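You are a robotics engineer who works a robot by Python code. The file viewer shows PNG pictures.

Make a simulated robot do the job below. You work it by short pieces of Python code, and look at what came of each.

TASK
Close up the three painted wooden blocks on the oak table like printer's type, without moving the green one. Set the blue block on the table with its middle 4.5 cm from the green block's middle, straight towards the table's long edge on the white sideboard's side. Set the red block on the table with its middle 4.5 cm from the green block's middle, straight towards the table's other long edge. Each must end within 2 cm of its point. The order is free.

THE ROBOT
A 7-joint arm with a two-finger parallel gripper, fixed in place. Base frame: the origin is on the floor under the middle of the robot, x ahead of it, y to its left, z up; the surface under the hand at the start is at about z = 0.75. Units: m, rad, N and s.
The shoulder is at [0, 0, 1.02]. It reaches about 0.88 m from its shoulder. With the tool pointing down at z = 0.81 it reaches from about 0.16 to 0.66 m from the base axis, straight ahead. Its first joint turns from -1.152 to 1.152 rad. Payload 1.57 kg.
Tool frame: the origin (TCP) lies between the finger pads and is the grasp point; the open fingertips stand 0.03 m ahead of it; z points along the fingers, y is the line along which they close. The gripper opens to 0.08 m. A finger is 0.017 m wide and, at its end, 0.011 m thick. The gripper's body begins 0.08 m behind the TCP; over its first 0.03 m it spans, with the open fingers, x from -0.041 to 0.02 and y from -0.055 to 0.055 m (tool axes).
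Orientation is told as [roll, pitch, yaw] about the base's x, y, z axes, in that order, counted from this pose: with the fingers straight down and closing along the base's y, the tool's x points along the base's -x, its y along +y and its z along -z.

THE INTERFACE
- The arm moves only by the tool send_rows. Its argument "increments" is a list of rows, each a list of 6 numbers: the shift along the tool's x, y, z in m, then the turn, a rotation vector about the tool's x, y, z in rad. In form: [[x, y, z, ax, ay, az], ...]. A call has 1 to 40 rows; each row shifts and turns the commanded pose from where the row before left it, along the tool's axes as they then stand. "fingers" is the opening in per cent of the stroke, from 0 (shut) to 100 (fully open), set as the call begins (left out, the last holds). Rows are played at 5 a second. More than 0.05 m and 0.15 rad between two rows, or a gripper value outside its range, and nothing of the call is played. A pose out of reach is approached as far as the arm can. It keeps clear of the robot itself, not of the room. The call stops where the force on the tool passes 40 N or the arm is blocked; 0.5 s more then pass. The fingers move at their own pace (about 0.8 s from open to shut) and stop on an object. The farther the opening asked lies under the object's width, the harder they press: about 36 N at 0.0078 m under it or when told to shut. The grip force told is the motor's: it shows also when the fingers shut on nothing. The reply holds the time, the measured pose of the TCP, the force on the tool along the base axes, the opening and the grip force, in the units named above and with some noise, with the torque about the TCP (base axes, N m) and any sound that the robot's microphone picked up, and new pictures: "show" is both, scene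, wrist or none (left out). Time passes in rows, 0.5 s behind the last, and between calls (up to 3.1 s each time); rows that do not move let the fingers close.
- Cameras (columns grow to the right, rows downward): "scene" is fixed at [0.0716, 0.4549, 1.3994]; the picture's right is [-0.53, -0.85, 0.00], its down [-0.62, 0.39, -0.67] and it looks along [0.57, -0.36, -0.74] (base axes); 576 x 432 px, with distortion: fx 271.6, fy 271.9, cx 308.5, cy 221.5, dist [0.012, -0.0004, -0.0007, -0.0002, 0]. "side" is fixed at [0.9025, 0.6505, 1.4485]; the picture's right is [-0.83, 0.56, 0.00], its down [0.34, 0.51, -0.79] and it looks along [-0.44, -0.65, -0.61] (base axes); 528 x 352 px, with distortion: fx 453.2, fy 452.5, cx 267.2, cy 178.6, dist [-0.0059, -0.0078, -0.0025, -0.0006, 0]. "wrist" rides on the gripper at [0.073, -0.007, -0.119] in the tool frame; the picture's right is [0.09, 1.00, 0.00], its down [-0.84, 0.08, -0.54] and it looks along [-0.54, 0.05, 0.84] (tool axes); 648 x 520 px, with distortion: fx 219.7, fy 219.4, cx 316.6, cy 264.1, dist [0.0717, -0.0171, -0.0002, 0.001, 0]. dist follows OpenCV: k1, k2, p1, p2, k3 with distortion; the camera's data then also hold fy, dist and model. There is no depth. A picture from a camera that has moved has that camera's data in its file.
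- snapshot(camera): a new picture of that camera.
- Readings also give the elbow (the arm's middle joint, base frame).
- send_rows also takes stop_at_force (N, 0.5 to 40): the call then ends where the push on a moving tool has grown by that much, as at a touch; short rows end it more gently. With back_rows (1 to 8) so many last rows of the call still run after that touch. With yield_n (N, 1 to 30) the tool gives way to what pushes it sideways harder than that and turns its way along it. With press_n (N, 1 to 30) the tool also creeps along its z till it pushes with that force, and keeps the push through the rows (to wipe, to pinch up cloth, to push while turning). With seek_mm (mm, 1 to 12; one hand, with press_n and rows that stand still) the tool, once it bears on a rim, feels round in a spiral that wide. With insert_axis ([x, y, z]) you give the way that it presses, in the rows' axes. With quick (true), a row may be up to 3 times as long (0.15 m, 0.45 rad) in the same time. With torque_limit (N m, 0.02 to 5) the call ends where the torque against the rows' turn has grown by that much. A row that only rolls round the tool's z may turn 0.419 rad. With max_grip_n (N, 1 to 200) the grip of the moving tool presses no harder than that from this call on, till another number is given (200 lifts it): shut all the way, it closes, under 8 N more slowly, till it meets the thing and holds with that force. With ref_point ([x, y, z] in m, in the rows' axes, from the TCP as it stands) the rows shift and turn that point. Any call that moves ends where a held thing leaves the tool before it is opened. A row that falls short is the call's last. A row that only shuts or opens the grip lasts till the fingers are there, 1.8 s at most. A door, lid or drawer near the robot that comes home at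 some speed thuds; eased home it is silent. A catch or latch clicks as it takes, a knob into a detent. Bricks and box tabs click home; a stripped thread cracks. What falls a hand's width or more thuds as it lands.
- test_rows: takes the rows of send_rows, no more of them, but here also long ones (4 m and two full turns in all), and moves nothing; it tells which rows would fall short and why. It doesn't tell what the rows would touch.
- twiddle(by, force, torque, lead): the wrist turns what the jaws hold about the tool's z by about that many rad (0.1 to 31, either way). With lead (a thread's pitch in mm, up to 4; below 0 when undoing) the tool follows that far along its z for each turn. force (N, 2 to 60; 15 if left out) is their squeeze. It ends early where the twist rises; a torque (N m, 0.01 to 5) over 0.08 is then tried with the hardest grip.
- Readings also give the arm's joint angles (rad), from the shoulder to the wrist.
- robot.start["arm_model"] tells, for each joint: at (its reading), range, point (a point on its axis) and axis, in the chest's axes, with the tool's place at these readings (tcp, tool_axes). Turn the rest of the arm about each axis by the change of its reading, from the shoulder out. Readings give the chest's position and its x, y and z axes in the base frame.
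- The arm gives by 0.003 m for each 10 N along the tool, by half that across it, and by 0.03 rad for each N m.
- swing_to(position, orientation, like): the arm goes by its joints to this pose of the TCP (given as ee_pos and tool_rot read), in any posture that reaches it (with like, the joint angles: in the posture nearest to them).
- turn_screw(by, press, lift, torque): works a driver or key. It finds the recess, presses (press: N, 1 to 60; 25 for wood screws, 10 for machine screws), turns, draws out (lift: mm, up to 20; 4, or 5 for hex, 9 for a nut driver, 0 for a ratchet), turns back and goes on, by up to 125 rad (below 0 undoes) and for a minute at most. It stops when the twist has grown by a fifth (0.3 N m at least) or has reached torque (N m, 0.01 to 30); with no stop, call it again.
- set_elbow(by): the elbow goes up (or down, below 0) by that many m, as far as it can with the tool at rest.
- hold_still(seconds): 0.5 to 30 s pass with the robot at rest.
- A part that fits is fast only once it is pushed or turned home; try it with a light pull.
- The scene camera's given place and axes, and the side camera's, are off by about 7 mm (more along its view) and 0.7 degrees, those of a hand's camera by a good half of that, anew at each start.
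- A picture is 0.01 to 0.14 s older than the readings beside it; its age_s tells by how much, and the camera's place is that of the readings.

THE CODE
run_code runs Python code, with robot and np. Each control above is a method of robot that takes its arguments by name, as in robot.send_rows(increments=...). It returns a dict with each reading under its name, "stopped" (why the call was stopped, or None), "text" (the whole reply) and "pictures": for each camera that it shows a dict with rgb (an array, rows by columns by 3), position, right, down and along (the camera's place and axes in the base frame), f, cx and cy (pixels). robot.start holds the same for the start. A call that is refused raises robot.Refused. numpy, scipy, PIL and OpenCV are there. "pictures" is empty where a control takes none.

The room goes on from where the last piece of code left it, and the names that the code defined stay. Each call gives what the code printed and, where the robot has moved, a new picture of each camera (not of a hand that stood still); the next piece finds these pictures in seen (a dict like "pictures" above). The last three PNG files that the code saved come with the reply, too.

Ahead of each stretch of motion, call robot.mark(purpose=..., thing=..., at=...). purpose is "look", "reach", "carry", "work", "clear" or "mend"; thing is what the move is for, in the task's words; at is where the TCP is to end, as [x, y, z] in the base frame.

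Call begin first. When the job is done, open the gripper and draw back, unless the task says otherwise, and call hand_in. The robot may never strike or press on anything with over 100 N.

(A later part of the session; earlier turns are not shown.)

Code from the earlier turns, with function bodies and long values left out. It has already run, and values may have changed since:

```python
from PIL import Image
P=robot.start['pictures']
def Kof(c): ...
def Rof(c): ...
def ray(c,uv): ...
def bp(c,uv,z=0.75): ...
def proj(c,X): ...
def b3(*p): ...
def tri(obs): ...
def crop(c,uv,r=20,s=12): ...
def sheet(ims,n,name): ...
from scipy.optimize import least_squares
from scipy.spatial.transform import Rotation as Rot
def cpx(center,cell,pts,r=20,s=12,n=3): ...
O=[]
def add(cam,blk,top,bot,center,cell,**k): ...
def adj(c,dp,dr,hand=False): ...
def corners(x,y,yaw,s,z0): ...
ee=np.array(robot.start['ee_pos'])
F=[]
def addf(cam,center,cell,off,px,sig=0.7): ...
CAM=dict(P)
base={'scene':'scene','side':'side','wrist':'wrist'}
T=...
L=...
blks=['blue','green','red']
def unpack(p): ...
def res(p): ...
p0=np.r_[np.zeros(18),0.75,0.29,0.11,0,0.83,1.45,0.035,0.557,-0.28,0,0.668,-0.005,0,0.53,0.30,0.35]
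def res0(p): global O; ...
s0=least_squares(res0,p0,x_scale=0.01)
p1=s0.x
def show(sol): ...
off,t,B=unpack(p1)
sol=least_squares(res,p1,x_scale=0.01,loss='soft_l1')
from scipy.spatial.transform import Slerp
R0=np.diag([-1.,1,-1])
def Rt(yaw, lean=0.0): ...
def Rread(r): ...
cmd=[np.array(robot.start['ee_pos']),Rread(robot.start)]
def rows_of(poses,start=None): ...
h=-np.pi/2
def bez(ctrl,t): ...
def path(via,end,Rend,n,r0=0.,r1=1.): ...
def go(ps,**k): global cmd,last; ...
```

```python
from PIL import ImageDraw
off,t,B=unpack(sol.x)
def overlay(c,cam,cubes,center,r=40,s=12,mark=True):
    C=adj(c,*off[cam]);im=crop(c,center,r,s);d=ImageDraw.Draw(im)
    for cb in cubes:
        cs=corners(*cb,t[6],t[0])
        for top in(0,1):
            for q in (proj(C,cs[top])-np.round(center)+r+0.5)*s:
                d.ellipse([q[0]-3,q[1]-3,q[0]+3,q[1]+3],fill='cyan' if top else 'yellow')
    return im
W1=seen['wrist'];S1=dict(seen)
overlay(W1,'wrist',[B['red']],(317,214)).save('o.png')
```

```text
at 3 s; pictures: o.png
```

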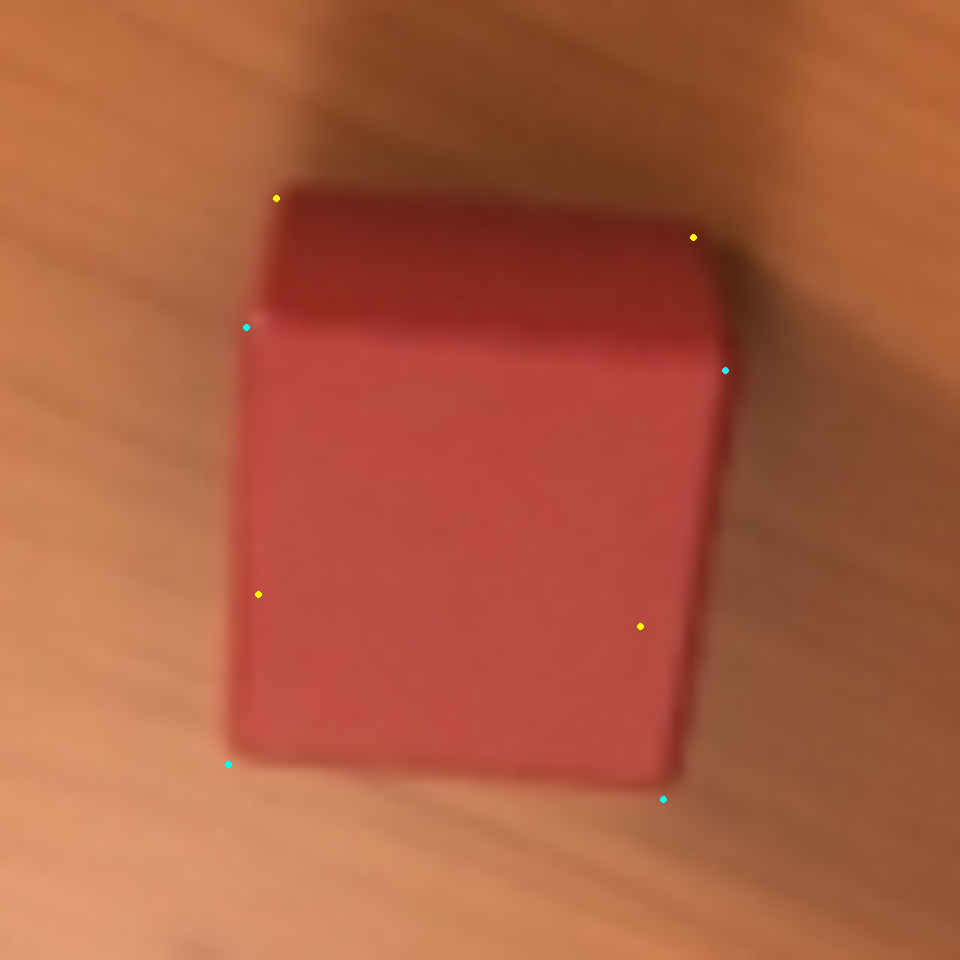

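```python
CAM['w1']=W1;base['w1']='wrist'
for top,pts in((1,[(247,312),(741,355),(680,793),(226,760)]),(0,[(280,183),(706,219)])):
    for p in pts:O.append(('w1','red',top,(np.array(p)+0.5)/12-0.5+np.array([317,214])-40))
sol=least_squares(res,sol.x,x_scale=0.01,loss='soft_l1');show(sol);off,t,B=unpack(sol.x)
gr=[B['red'][0],B['red'][1],0.788]
print(gr)
assert np.linalg.norm(np.array(gr[:2])-[0.53,0.298])<0.004 and abs(t[0]-0.75)<0.004
r=go(path([],gr,Rt(h+B['red'][2]),5))
r=robot.send_rows(increments=[[0]*6],fingers=0,max_grip_n=15);print(r['text'])
```

```text
{'scene': (array([-0.0011, -0.0024,  0.0128]), array([-0.0073,  0.0009, -0.0139])), 'side': (array([ 0.0008, -0.001 ,  0.0081]), array([-0.0003, -0.0051,  0.0137])), 'wrist': (array([-0.0012,  0.0018, -0.0026]), array([ 0.0007, -0.0024,  0.0036]))}
[0.75   0.2908 0.1093 0.0024 0.8243 1.4799 0.0347]
{'blue': array([ 0.5586, -0.2756, -0.025 ]), 'green': array([ 0.6672, -0.0002,  0.0225]), 'red': array([0.5298, 0.2988, 0.352 ])}
rms 0.5919037289020799 1.8219069599553603
sd [0.0015 0.0009 0.0012 0.0031 0.0035 0.011  0.0003 0.0016 0.0026 0.0154
 0.0012 0.0016 0.0173 0.0004 0.0005 0.0087]
[np.float64(0.529818301779366), np.float64(0.298836427976382), 0.788]
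max step 0.018353748765848384 0.0014894749560623657
time: 4.5
ee_pos: [0.5306, 0.2999, 0.7863]
tool_rot: [0.004, -0.002, -1.217]
ft_force: [-0.5, 0.3, 0.9]
wrist_torque: [0.01, 0.03, 0.02]
grip_width: 0.0681
grip_force: 0.0
joint angles: [-0.517, 1.091, 0.154, 0.885, -0.002, 1.011, 1.733]
elbow: [0.3024, 0.1732, 1.1361]
joints allow a turn about the tool's z of: [1.222, -4.712]
chest position: [0.0002, 0.0001, 1.0208]
chest axes: [[1.0, 0.0, 0.0], [0.0, 1.0, 0.0], [0.0, 0.0, 1.0]]
cmd [0.5298 0.2988 0.788 ] err [ 0.0008  0.0011 -0.0017] [-0.0005 -0.0044  0.0018]
time: 6.7
ee_pos: [0.5307, 0.3, 0.7862]
tool_rot: [0.004, -0.002, -1.217]
ft_force: [0.0, 0.2, 0.6]
mean force: [0.03, -0.27, 0.16]
wrist_torque: [0.01, -0.02, 0.02]
grip_width: 0.0353
grip_force: 13.7
joint angles: [-0.517, 1.091, 0.154, 0.885, -0.002, 1.011, 1.733]
elbow: [0.3024, 0.1732, 1.1361]
joints allow a turn about the tool's z of: [1.222, -4.712]
chest position: [0.0002, 0.0001, 1.0208]
chest axes: [[1.0, 0.0, 0.0], [0.0, 1.0, 0.0], [0.0, 0.0, 1.0]]
at 7 s; pictures: scene, wrist, side
```

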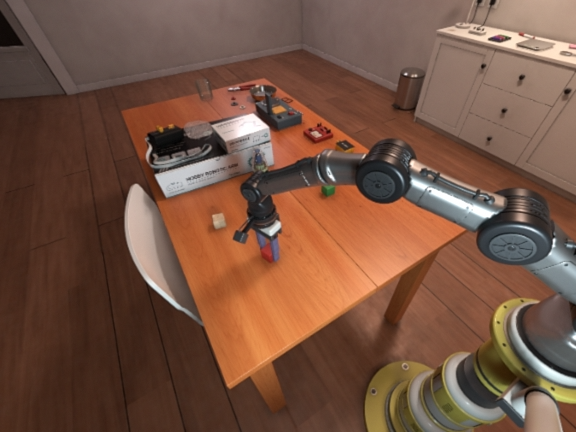

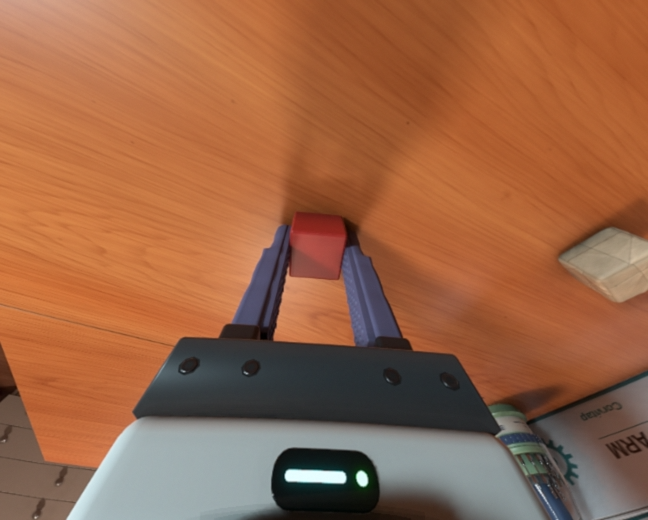

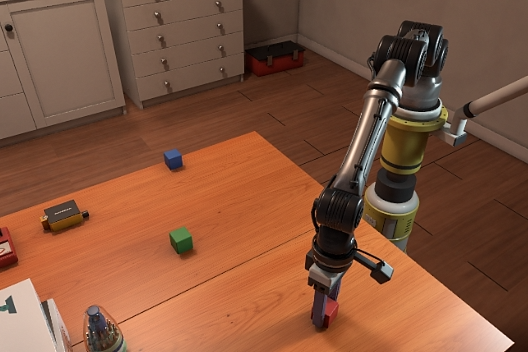

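```python
robot.mark(purpose='carry',thing='red block',at=[0.665,0.045,0.788])
lean=0.06
ps=path([[0.53,0.298,0.90],[0.655,0.07,0.90]],[0.665,0.047,0.83],Rt(h,lean),14,r0=0.15,r1=0.9)
print(robot.test_rows(increments=rows_of(ps))['text'])
r=go(ps)
```

```text
every row is in reach
max step 0.03656726512079403 0.05081219975254135
time: 9.7
ee_pos: [0.6563, 0.0642, 0.8524]
tool_rot: [0.061, 0.002, -1.562]
ft_force: [-0.2, 0.4, -1.0]
wrist_torque: [-0.01, -0.04, 0.01]
grip_width: 0.0194
grip_force: 0.0
joint angles: [-0.098, 1.232, 0.0, 0.583, -0.003, 1.265, 1.66]
elbow: [0.3567, 0.0392, 1.1145]
joints allow a turn about the tool's z of: [1.222, -4.538]
chest position: [0.0002, 0.0001, 1.0208]
chest axes: [[1.0, -0.0001, 0.0], [0.0001, 1.0, 0.0], [0.0, 0.0, 1.0]]
stopped in row 13: the held thing left the tool; the commanded pose is now the measured one
cmd [0.6563 0.0642 0.8524] err [0. 0. 0.] [0. 0. 0.]
at 10 s; pictures: scene, wrist, side
```

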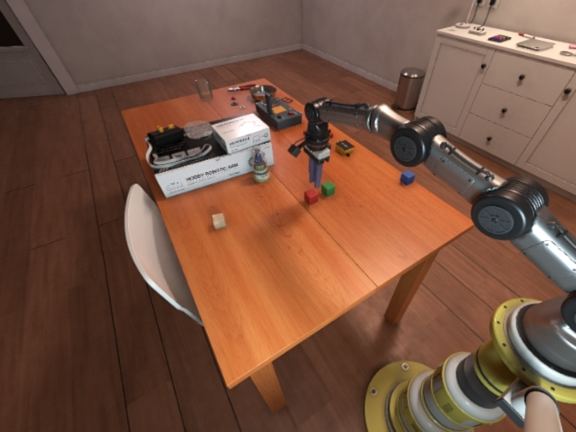

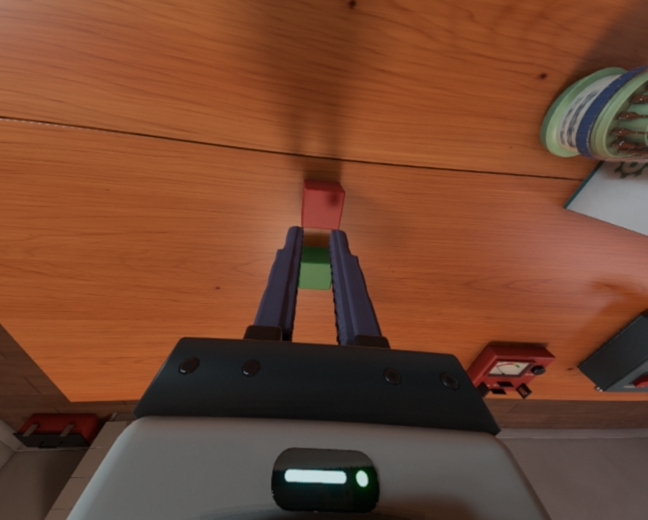

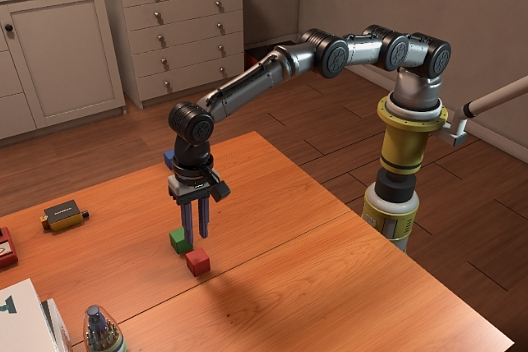

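```python
S2=dict(seen)
S2['wrist']=robot.snapshot(camera='wrist')['pictures']['wrist']
S2['side']=robot.snapshot(camera='side')['pictures']['side']
S2['scene']=robot.snapshot(camera='scene')['pictures']['scene']
overlay(S2['wrist'],'wrist',[B['green']],(319,235),r=64,s=8).save('o1.png')
overlay(S2['side'],'side',[B['green']],(190,251),r=40,s=12).save('o2.png')
overlay(S2['scene'],'scene',[B['green']],(320,192),r=30,s=16).save('o3.png')
```

```text
at 11 s; pictures: o1.png, o2.png, o3.png
```

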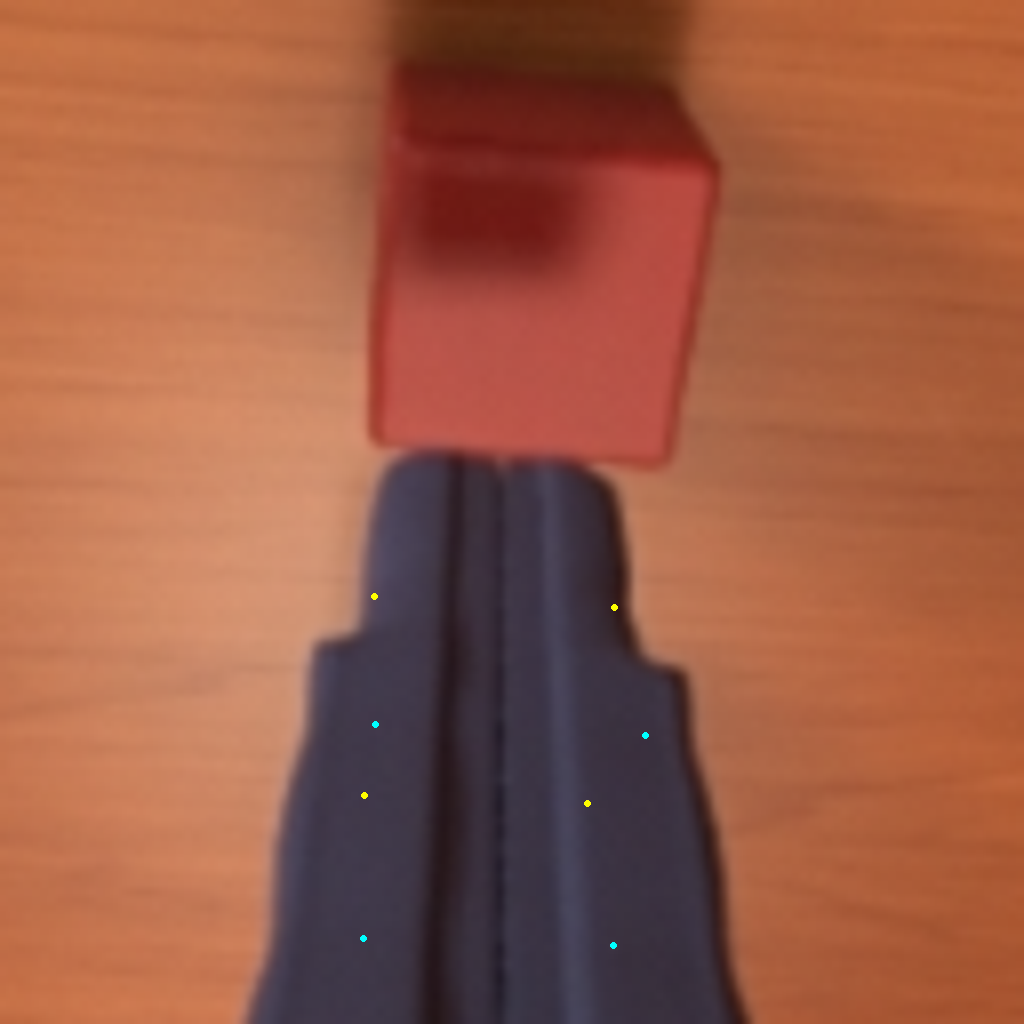

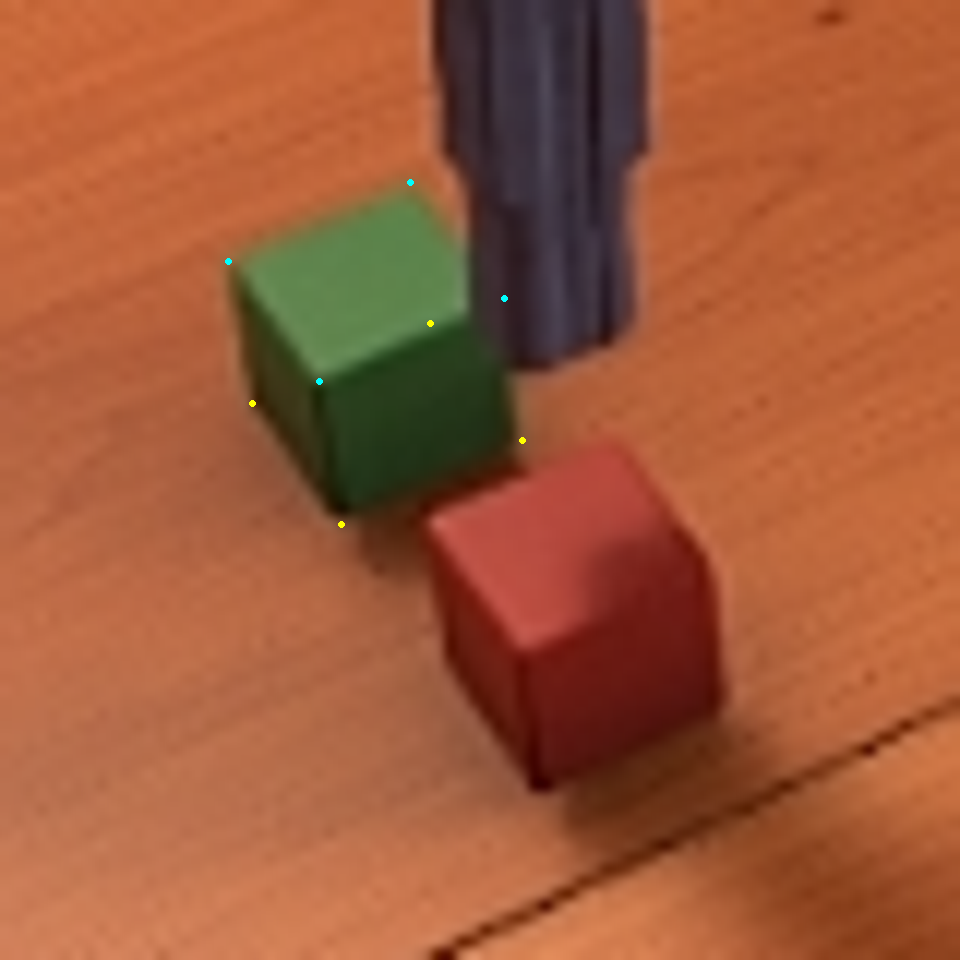

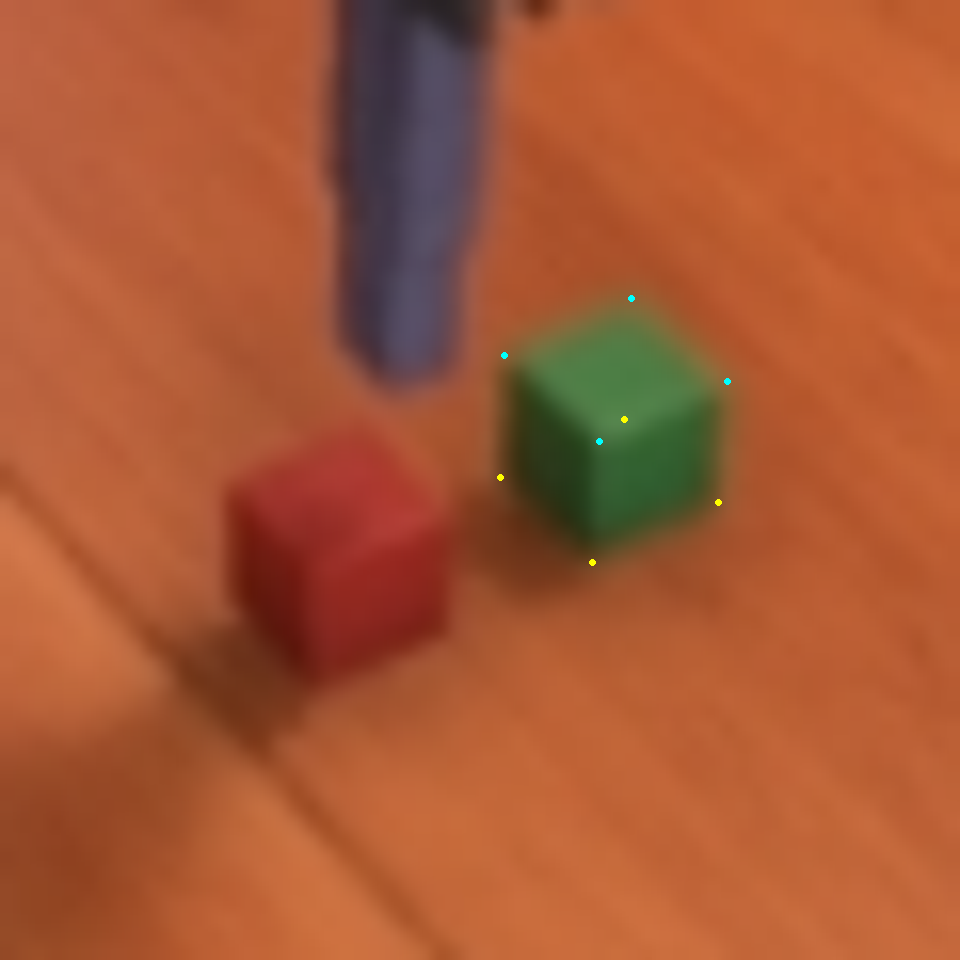

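```python
def upx(center,r,s,pts): return (np.array(pts,float)+0.5)/s-0.5+np.array(center)-r
CAM['w2']=S2['wrist'];base['w2']='wrist'
def addo(cam,b,center,r,s,top,bot):
    for p in upx(center,r,s,top):O.append((cam,b,1,p))
    if len(bot):
        for p in upx(center,r,s,bot):O.append((cam,b,0,p))
addo('w2','red2',(319,235),64,8,[(385,140),(723,157),(672,470),(367,446)],[(394,62),(678,82)])
addo('side','red2',(190,251),40,12,[(424,520),(617,434),(713,563),(522,653)],[(445,660),(536,798),(727,708)])
addo('scene','red2',(320,192),30,16,[(224,490),(360,420),(455,512),(315,575)],[(232,608),(318,694),(450,630)])
blks.append('red2')
sol=least_squares(res,np.r_[sol.x,0.667,0.072,0],x_scale=0.01,loss='soft_l1');show(sol);off,t,B=unpack(sol.x)
print(robot.snapshot(camera='wrist')['text'])
```

```text
{'scene': (array([-0.0023, -0.0027,  0.0121]), array([-0.007 , -0.0013, -0.0167])), 'side': (array([ 0.0007, -0.0008,  0.0097]), array([-0.0009, -0.0063,  0.0111])), 'wrist': (array([-0.0009,  0.0019, -0.0025]), array([ 0.0002, -0.0007,  0.0008]))}
[ 0.7503  0.2904  0.1097 -0.0011  0.8237  1.4797  0.0347]
{'blue': array([ 0.5565, -0.2757, -0.0277]), 'green': array([ 0.6658, -0.0007,  0.0195]), 'red': array([0.5298, 0.2988, 0.3482]), 'red2': array([0.6642, 0.0718, 0.0071])}
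rms 0.632770615365856 2.2107504918670884
sd [0.0011 0.0009 0.001  0.0024 0.0024 0.0106 0.0002 0.001  0.0016 0.0153
 0.0007 0.0009 0.0173 0.0004 0.0005 0.0084 0.0004 0.0005 0.0094]
taken
at 11 s; pictures: none, as the robot has not moved
```

```python
lean=0.05
g2=np.array([B['red2'][0]-0.0017,B['red2'][1],0.7885])
robot.mark(purpose='mend',thing='red block',at=g2.tolist())
ps=path([[g2[0],g2[1],0.845]],g2,Rt(h+0.007,lean),11)
print([round(p[0][2],3) for p in ps])
print(robot.test_rows(increments=rows_of(ps))['text'])
r=go(ps,fingers=80,max_grip_n=200,show='wrist')
Image.fromarray(r['pictures']['wrist']['rgb']).save('w.png')
```

```text
[np.float64(0.851), np.float64(0.848), np.float64(0.842), np.float64(0.834), np.float64(0.826), np.float64(0.817), np.float64(0.808), np.float64(0.801), np.float64(0.794), np.float64(0.79), np.float64(0.788)]
every row is in reach
max step 0.008941095198079936 0.0015491540447908714
time: 13.3
ee_pos: [0.663, 0.0707, 0.7881]
tool_rot: [0.044, 0.003, -1.561]
ft_force: [0.1, 0.1, -0.6]
wrist_torque: [0.03, -0.02, -0.02]
grip_width: 0.0639
grip_force: 0.0
joint angles: [-0.106, 1.405, -0.023, 0.452, -0.002, 1.262, 1.669]
elbow: [0.3681, 0.0385, 1.0555]
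joints allow a turn about the tool's z of: [1.222, -4.538]
chest position: [0.0002, 0.0001, 1.0208]
chest axes: [[1.0, 0.0, 0.0], [0.0, 1.0, 0.0], [0.0, 0.0, 1.0]]
cmd [0.6625 0.0718 0.7885] err [ 0.0005 -0.0011 -0.0004] [0.0033 0.006  0.0028]
at 13 s; pictures: scene, wrist, side, w.png
```

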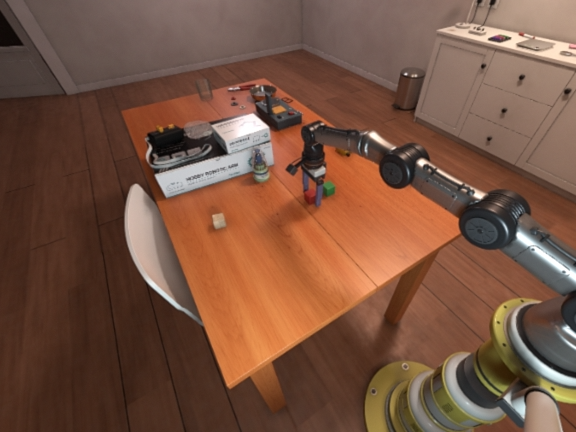

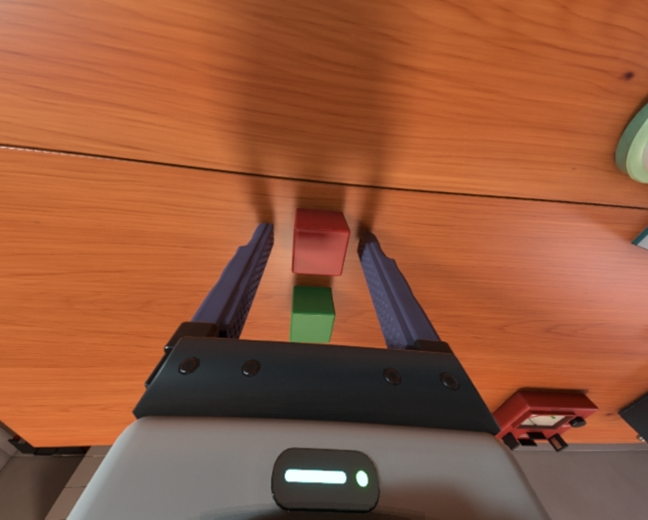

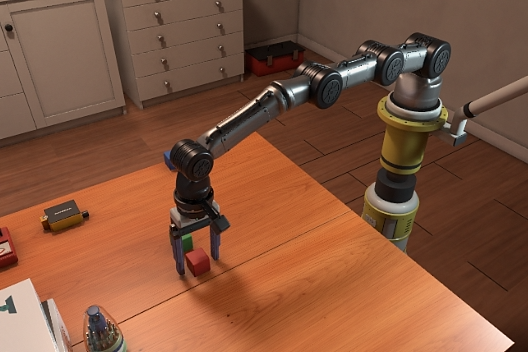

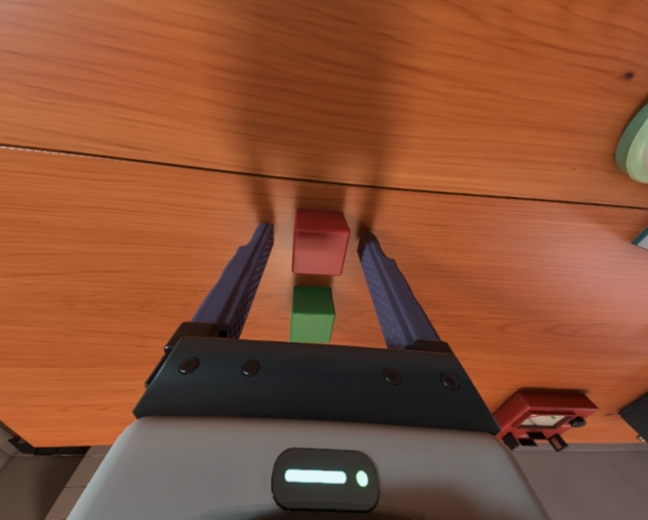

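```python
W3=seen['wrist']
r=robot.send_rows(increments=[[0]*6],fingers=0,show='wrist');print(r['text'])
W4=r['pictures']['wrist']
overlay(W3,'wrist',[B['green'],B['red2']],(318,275),r=76,s=7).save('o1.png')
overlay(W4,'wrist',[B['green'],B['red2']],(318,275),r=76,s=7).save('o2.png')
```

```text
time: 14.1
ee_pos: [0.6632, 0.0707, 0.7882]
tool_rot: [0.044, 0.003, -1.561]
ft_force: [-0.5, 0.9, 0.1]
mean force: [-0.02, -0.4, 0.01]
wrist_torque: [-0.03, -0.01, -0.06]
grip_width: 0.0347
grip_force: 35.9
joint angles: [-0.106, 1.405, -0.023, 0.45, -0.002, 1.262, 1.667]
elbow: [0.3681, 0.0385, 1.0555]
joints allow a turn about the tool's z of: [1.222, -4.538]
chest position: [0.0002, 0.0001, 1.0208]
chest axes: [[1.0, 0.0, 0.0], [0.0, 1.0, 0.0], [0.0, 0.0, 1.0]]
at 14 s; pictures: scene, wrist, side, o1.png, o2.png
```

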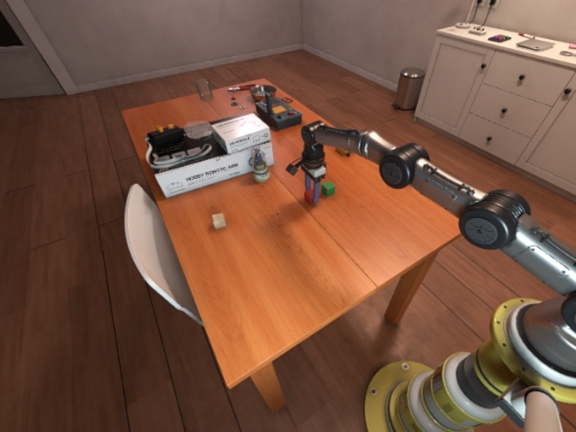

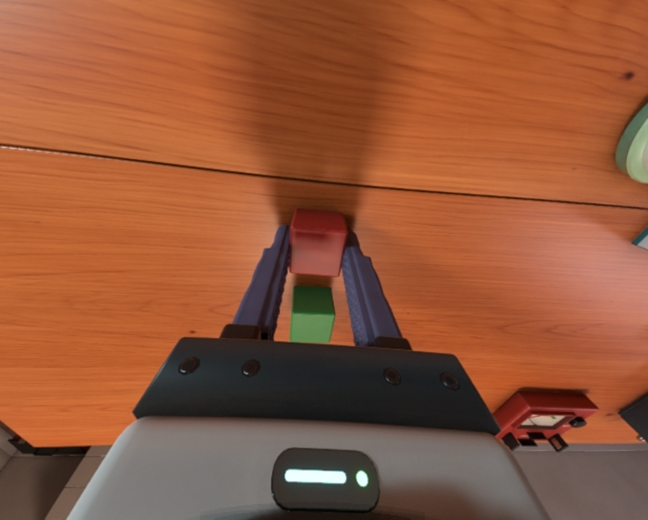

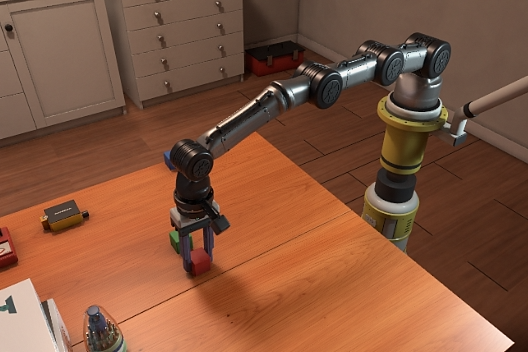

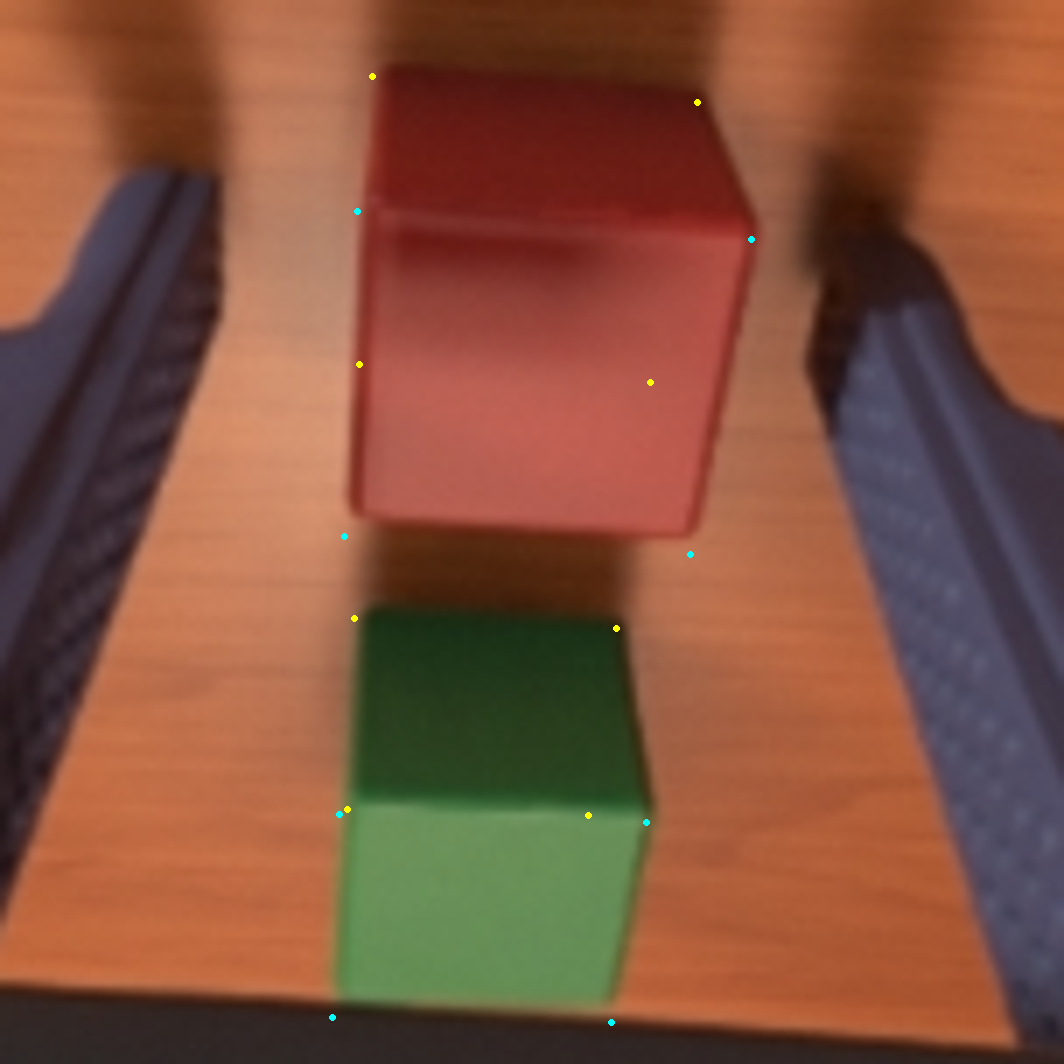

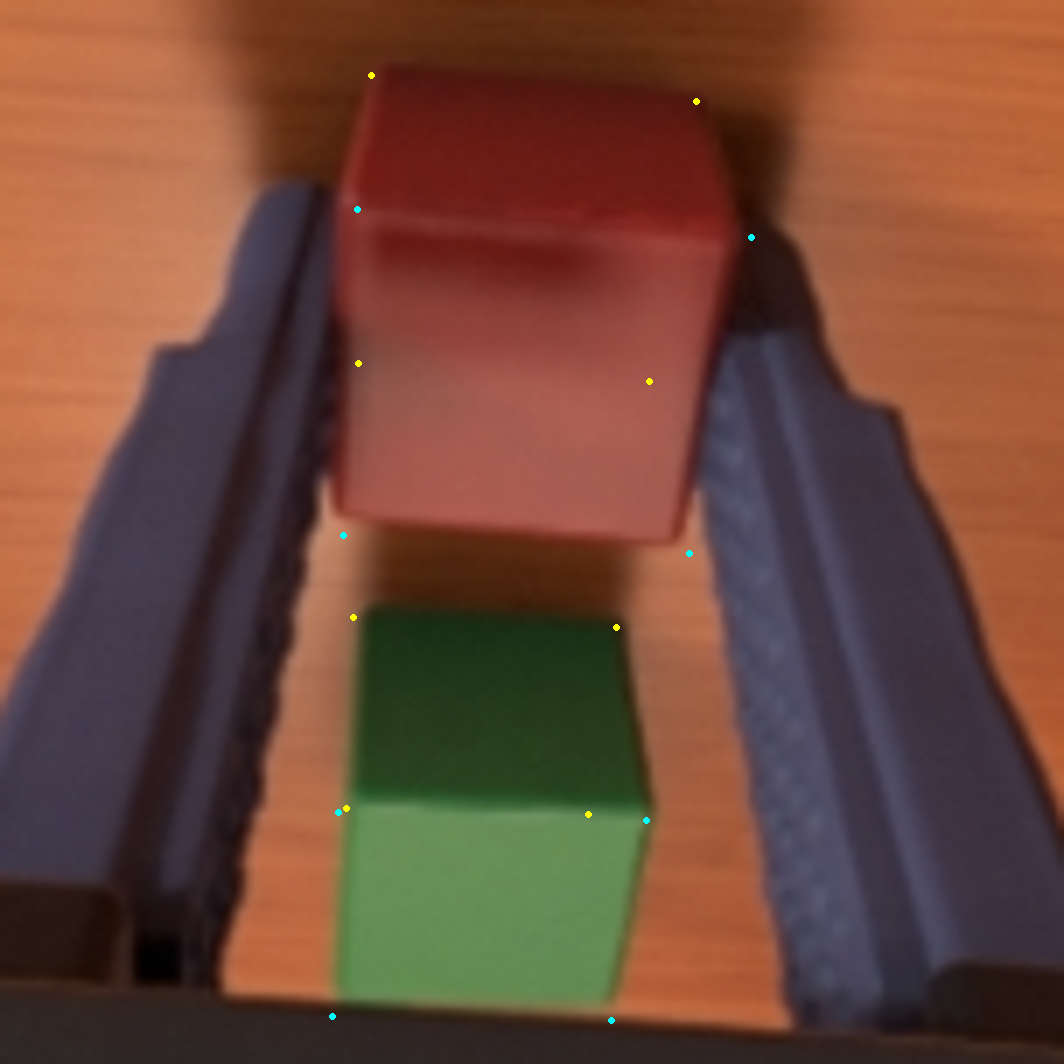

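```python
CAM['w3']=W3;base['w3']='wrist'
addo('w3','red2',(318,275),76,7,[(362,197),(758,222),(697,539),(348,520)],[(378,64),(703,88)])
addo('w3','green',(318,275),76,7,[(346,797),(655,806),(614,1003),(334,997)],[(360,606),(622,615)])
sol=least_squares(res,sol.x,x_scale=0.01,loss='soft_l1');show(sol);off,t,B=unpack(sol.x)
d=B['green'][:2]+[0,0.045]-B['red2'][:2];print(d)
assert abs(d[1]+0.0275)<0.003 and abs(d[0])<0.004
e=cmd[0]+[d[0]+0.0005,d[1],0]
robot.mark(purpose='carry',thing='red block',at=e.tolist())
r=go(path([cmd[0]+[0,0,0.014],e+[0,0,0.014]],e,cmd[1],7))
```

```text
{'scene': (array([-0.0013, -0.0034,  0.0117]), array([-0.0051,  0.0003, -0.0145])), 'side': (array([-0.0012,  0.001 ,  0.0085]), array([-0.0016, -0.0078,  0.0134])), 'wrist': (array([-0.0012,  0.0028, -0.0033]), array([-0.0048, -0.0026,  0.0018]))}
[0.7484 0.2893 0.1095 0.0017 0.8267 1.4796 0.0349]
{'blue': array([ 0.557 , -0.2765, -0.0232]), 'green': array([ 0.6666, -0.0002,  0.0125]), 'red': array([0.53  , 0.2987, 0.3498]), 'red2': array([0.6648, 0.0722, 0.0099])}
rms 0.7359984115969179 3.197199636889991
sd [0.0011 0.0008 0.0009 0.0024 0.0022 0.0101 0.0002 0.001  0.0015 0.0154
 0.0004 0.0008 0.0087 0.0004 0.0005 0.0088 0.0004 0.0006 0.0069]
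[ 0.0018 -0.0274]
max step 0.008155811534732858 1.6797373403882435e-16
time: 15.6
ee_pos: [0.6659, 0.0429, 0.7887]
tool_rot: [0.047, 0.005, -1.56]
ft_force: [-1.5, 0.7, 0.3]
wrist_torque: [0.03, -0.02, -0.05]
grip_width: 0.0347
grip_force: 35.9
joint angles: [-0.065, 1.395, -0.014, 0.464, 0.0, 1.251, 1.625]
elbow: [0.3673, 0.0261, 1.0564]
joints allow a turn about the tool's z of: [1.396, -4.538]
chest position: [0.0002, 0.0001, 1.0208]
chest axes: [[1.0, 0.0, 0.0], [0.0, 1.0, 0.0], [0.0, 0.0, 1.0]]
cmd [0.6648 0.0445 0.7885] err [ 0.0011 -0.0016  0.0002] [0.0053 0.003  0.0038]
at 16 s; pictures: scene, wrist, side
```

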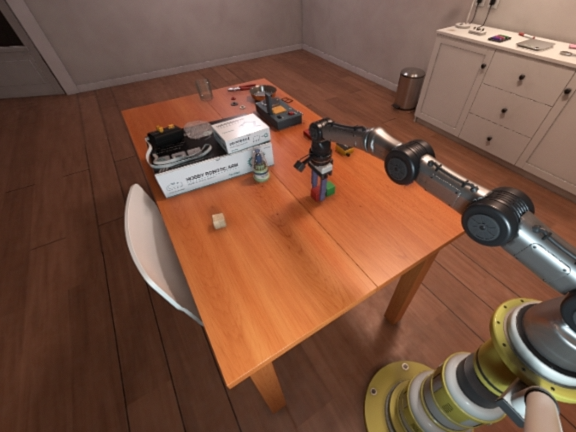

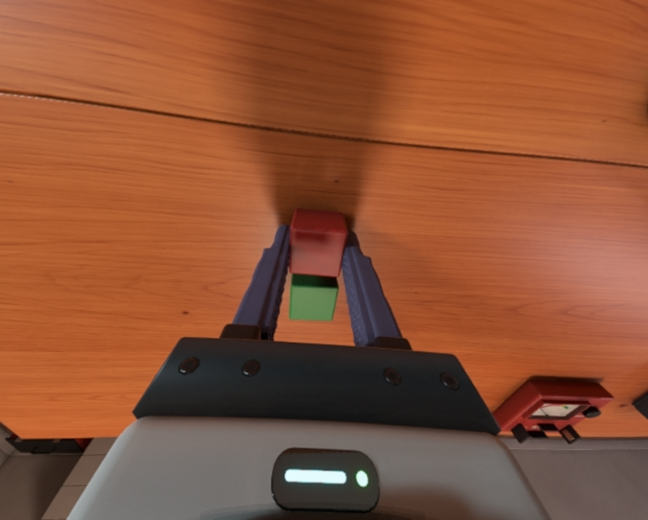

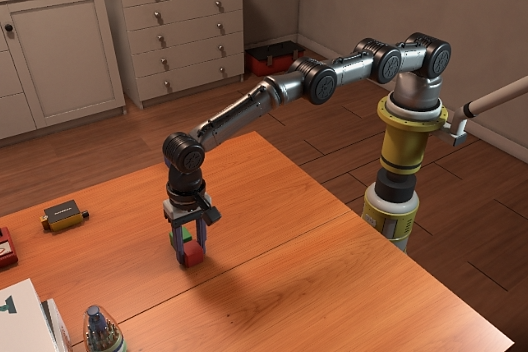

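```python
bl=np.array([B['blue'][0],B['blue'][1],0.788])
c0=cmd[0].copy()
ps=path([c0+[0,0,0.09],c0+[-0.005,0,0.11],[bl[0],bl[1],0.90]],[bl[0],bl[1],0.85],Rt(h+B['blue'][2]),16,r0=0.3,r1=0.9)
print(np.array([p[0] for p in ps]))
tx=robot.test_rows(increments=rows_of(ps))['text'];print(tx)
assert 'every row' in tx
robot.mark(purpose='clear',thing='red block',at=c0.tolist())
r=robot.send_rows(increments=[[0]*6],fingers=80);print(r['text'])
assert r['grip_width']>0.055
robot.mark(purpose='reach',thing='blue block',at=bl.tolist())
r=go(ps)
```

```text
[[ 0.6648  0.0445  0.7931]
 [ 0.6647  0.0443  0.8061]
 [ 0.6638  0.0424  0.8261]
 [ 0.66    0.0328  0.8498]
 [ 0.6516  0.0096  0.868 ]
 [ 0.6409 -0.0214  0.8784]
 [ 0.6292 -0.056   0.884 ]
 [ 0.6172 -0.092   0.8865]
 [ 0.6052 -0.1282  0.8867]
 [ 0.5937 -0.1633  0.8852]
 [ 0.583  -0.1959  0.882 ]
 [ 0.5736 -0.225   0.8773]
 [ 0.5658 -0.2491  0.8711]
 [ 0.5601 -0.2668  0.8633]
 [ 0.5573 -0.2756  0.8544]
 [ 0.557  -0.2765  0.85  ]]
every row is in reach
time: 16.4
ee_pos: [0.6659, 0.0429, 0.7887]
tool_rot: [0.047, 0.005, -1.56]
ft_force: [-0.5, -1.0, 0.7]
mean force: [0.15, 0.15, 0.03]
wrist_torque: [0.0, -0.01, 0.01]
grip_width: 0.0637
grip_force: 0.0
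joint angles: [-0.065, 1.393, -0.014, 0.464, 0.0, 1.251, 1.625]
elbow: [0.3671, 0.0255, 1.0588]
joints allow a turn about the tool's z of: [1.396, -4.538]
chest position: [0.0002, 0.0001, 1.0208]
chest axes: [[1.0, 0.0, 0.0], [0.0, 1.0, 0.0], [0.0, 0.0, 1.0]]
max step 0.038105350674478275 0.009086239675850177
time: 20.0
ee_pos: [0.5581, -0.2798, 0.8513]
tool_rot: [-0.003, 0.003, -1.595]
ft_force: [-0.5, 0.4, 0.8]
wrist_torque: [-0.05, -0.01, 0.0]
grip_width: 0.0637
grip_force: 0.0
joint angles: [0.464, 1.08, 0.101, 0.763, 0.002, 1.203, 1.127]
elbow: [0.306, -0.1506, 1.1518]
joints allow a turn about the tool's z of: [1.745, -4.014]
chest position: [0.0002, 0.0001, 1.0208]
chest axes: [[1.0, 0.0, 0.0], [0.0, 1.0, 0.0], [0.0, 0.0, 1.0]]
cmd [ 0.557  -0.2765  0.85  ] err [ 0.0011 -0.0033  0.0013] [ 0.0031  0.0029 -0.001 ]
at 20 s; pictures: scene, wrist, side
```

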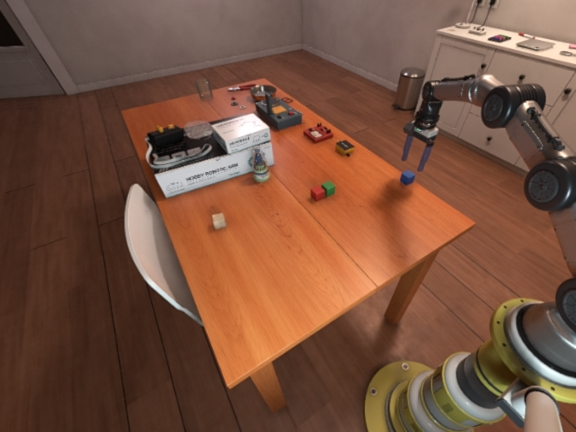

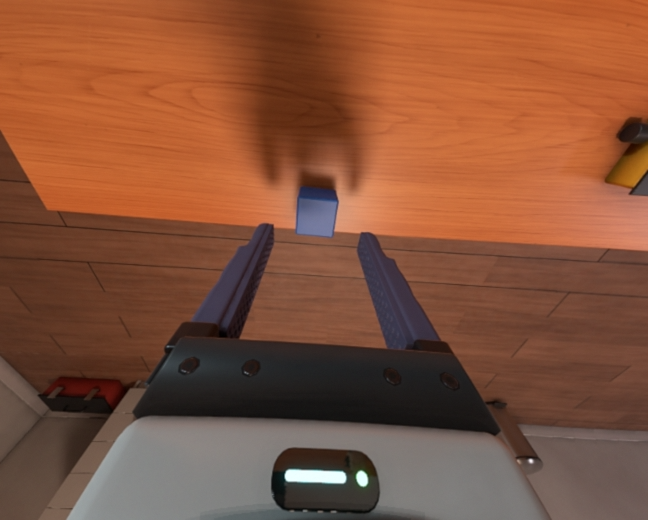

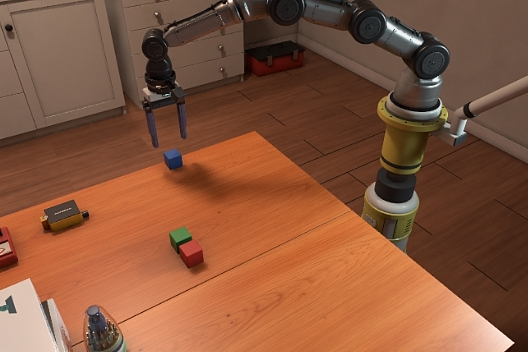

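```python
W5=seen['wrist']
overlay(W5,'wrist',[B['blue']],(317,212)).save('o1.png')
overlay(seen['side'],'side',[B['green'],B['green']+[0,0.045,0]],(186,247),r=40,s=12).save('o2.png')
```

```text
at 20 s; pictures: o1.png, o2.png
```

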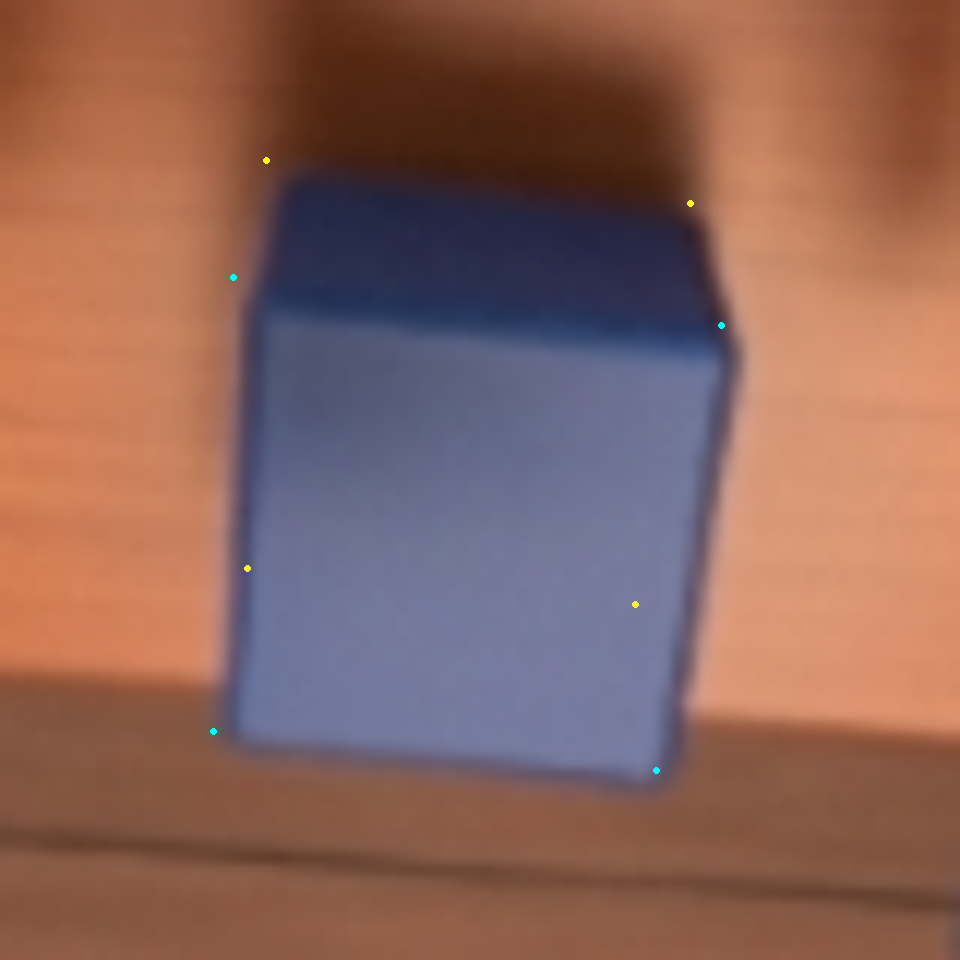

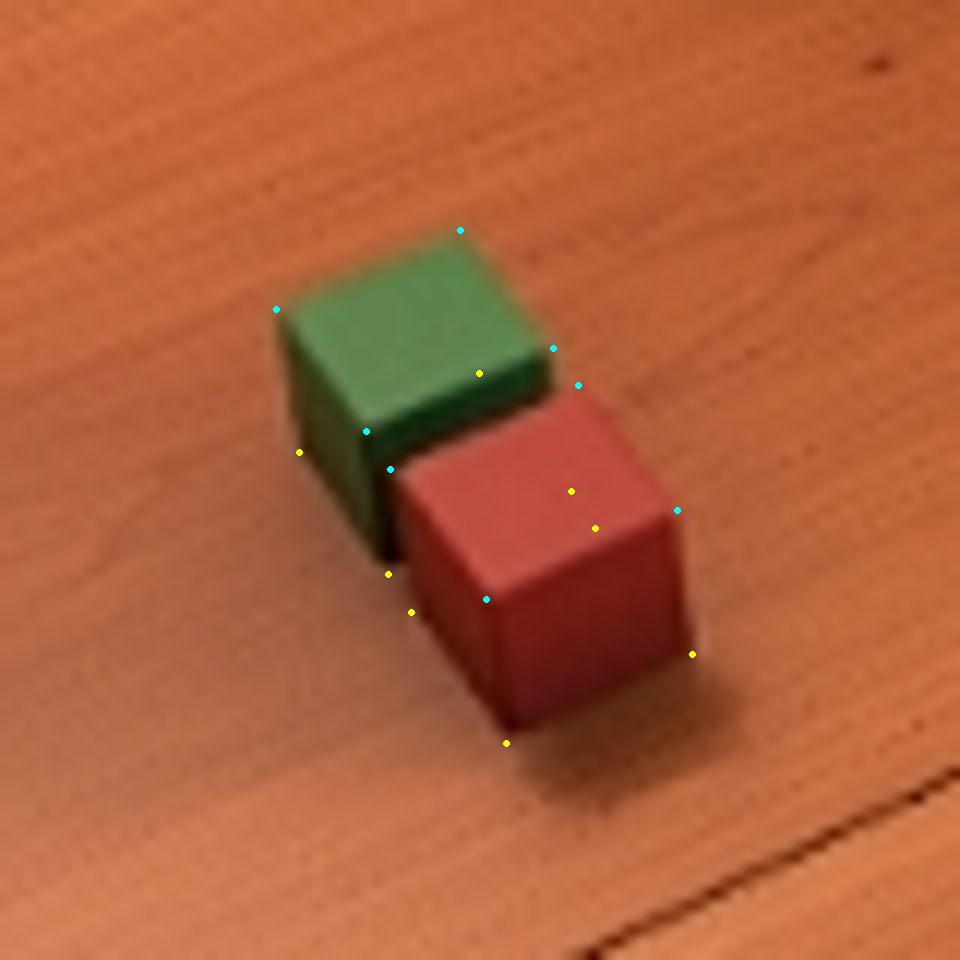

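```python
C=adj(W5,*off['wrist'])
q=bp(C,upx((317,212),40,12,[(246,298),(741,345),(676,795),(222,752)]),t[0]+t[6]);print(q,q.mean(0))
bm=q.mean(0)
gb=[bm[0]-0.001,bm[1]+0.0025,0.786]
r=go(path([],gb,cmd[1],5))
assert not r['stopped']
r=robot.send_rows(increments=[[0]*6],fingers=0);print(r['text'])
```

```text
[[ 0.5409 -0.2601  0.7833]
 [ 0.5764 -0.2608  0.7833]
 [ 0.5758 -0.2964  0.7833]
 [ 0.5398 -0.2954  0.7833]] [ 0.5582 -0.2782  0.7833]
max step 0.01894594622490084 2.72367624753289e-34
time: 21.4
ee_pos: [0.5586, -0.2776, 0.7854]
tool_rot: [-0.003, 0.003, -1.595]
ft_force: [0.9, 0.6, -0.8]
wrist_torque: [-0.01, 0.0, 0.03]
grip_width: 0.0637
grip_force: 0.1
joint angles: [0.461, 1.155, 0.145, 0.756, 0.002, 1.089, 1.131]
elbow: [0.3155, -0.1547, 1.1155]
joints allow a turn about the tool's z of: [1.745, -4.014]
chest position: [0.0002, 0.0001, 1.0208]
chest axes: [[1.0, 0.0, 0.0], [0.0, 1.0, 0.0], [0.0, 0.0, 1.0]]
cmd [ 0.5572 -0.2757  0.786 ] err [ 0.0014 -0.0019 -0.0006] [ 0.0031  0.0029 -0.001 ]
time: 22.1
ee_pos: [0.5586, -0.2778, 0.7854]
tool_rot: [-0.003, 0.002, -1.595]
ft_force: [0.2, -0.3, -0.8]
mean force: [-0.03, 0.22, -0.13]
wrist_torque: [0.02, 0.0, 0.0]
grip_width: 0.0347
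grip_force: 35.9
joint angles: [0.461, 1.155, 0.145, 0.756, 0.002, 1.089, 1.131]
elbow: [0.3155, -0.1547, 1.1155]
joints allow a turn about the tool's z of: [1.745, -4.014]
chest position: [0.0002, 0.0001, 1.0208]
chest axes: [[1.0, 0.0, 0.0], [0.0, 1.0, 0.0], [0.0, 0.0, 1.0]]
at 22 s; pictures: scene, wrist, side
```

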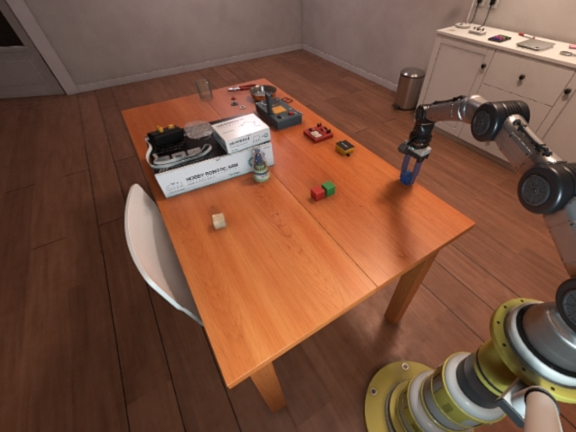

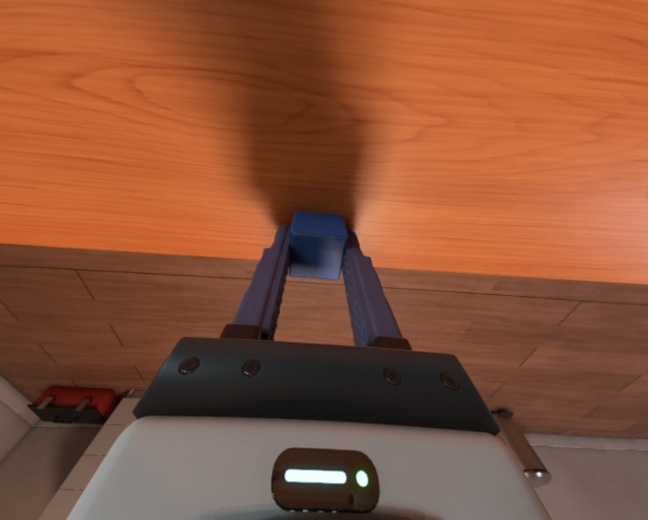

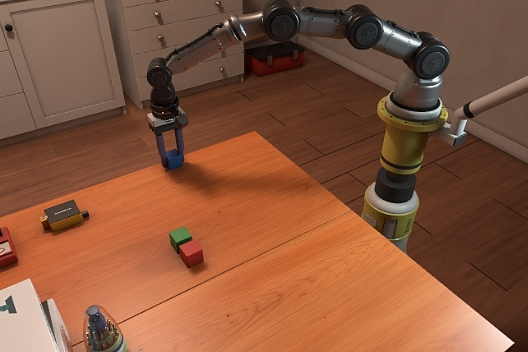

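```python
robot.mark(purpose='carry',thing='blue block',at=[0.665,-0.045,0.786])
c0=cmd[0].copy()
ps=path([c0+[0,0,0.05],[0.655,-0.075,0.835]],[0.6648,-0.052,0.803],Rt(h+0.007,lean),16,r0=0.15,r1=0.85)
tx=robot.test_rows(increments=rows_of(ps))['text'];print(tx)
assert 'every row' in tx
r=go(ps)
```

```text
every row is in reach
max step 0.024828003069967783 0.0077367636972063255
time: 25.8
ee_pos: [0.6656, -0.0528, 0.803]
tool_rot: [0.049, 0.001, -1.558]
ft_force: [-0.3, 0.2, -0.1]
wrist_torque: [0.0, 0.0, -0.01]
grip_width: 0.0347
grip_force: 36.1
joint angles: [0.08, 1.379, -0.016, 0.45, 0.005, 1.279, 1.477]
elbow: [0.3661, -0.0315, 1.0638]
joints allow a turn about the tool's z of: [1.396, -4.363]
chest position: [0.0002, 0.0001, 1.0208]
chest axes: [[1.0, 0.0, 0.0], [0.0, 1.0, 0.0], [0.0, 0.0, 1.0]]
cmd [ 0.6648 -0.052   0.803 ] err [ 0.0008 -0.0008  0.    ] [0.0013 0.001  0.0058]
at 26 s; pictures: scene, wrist, side
```

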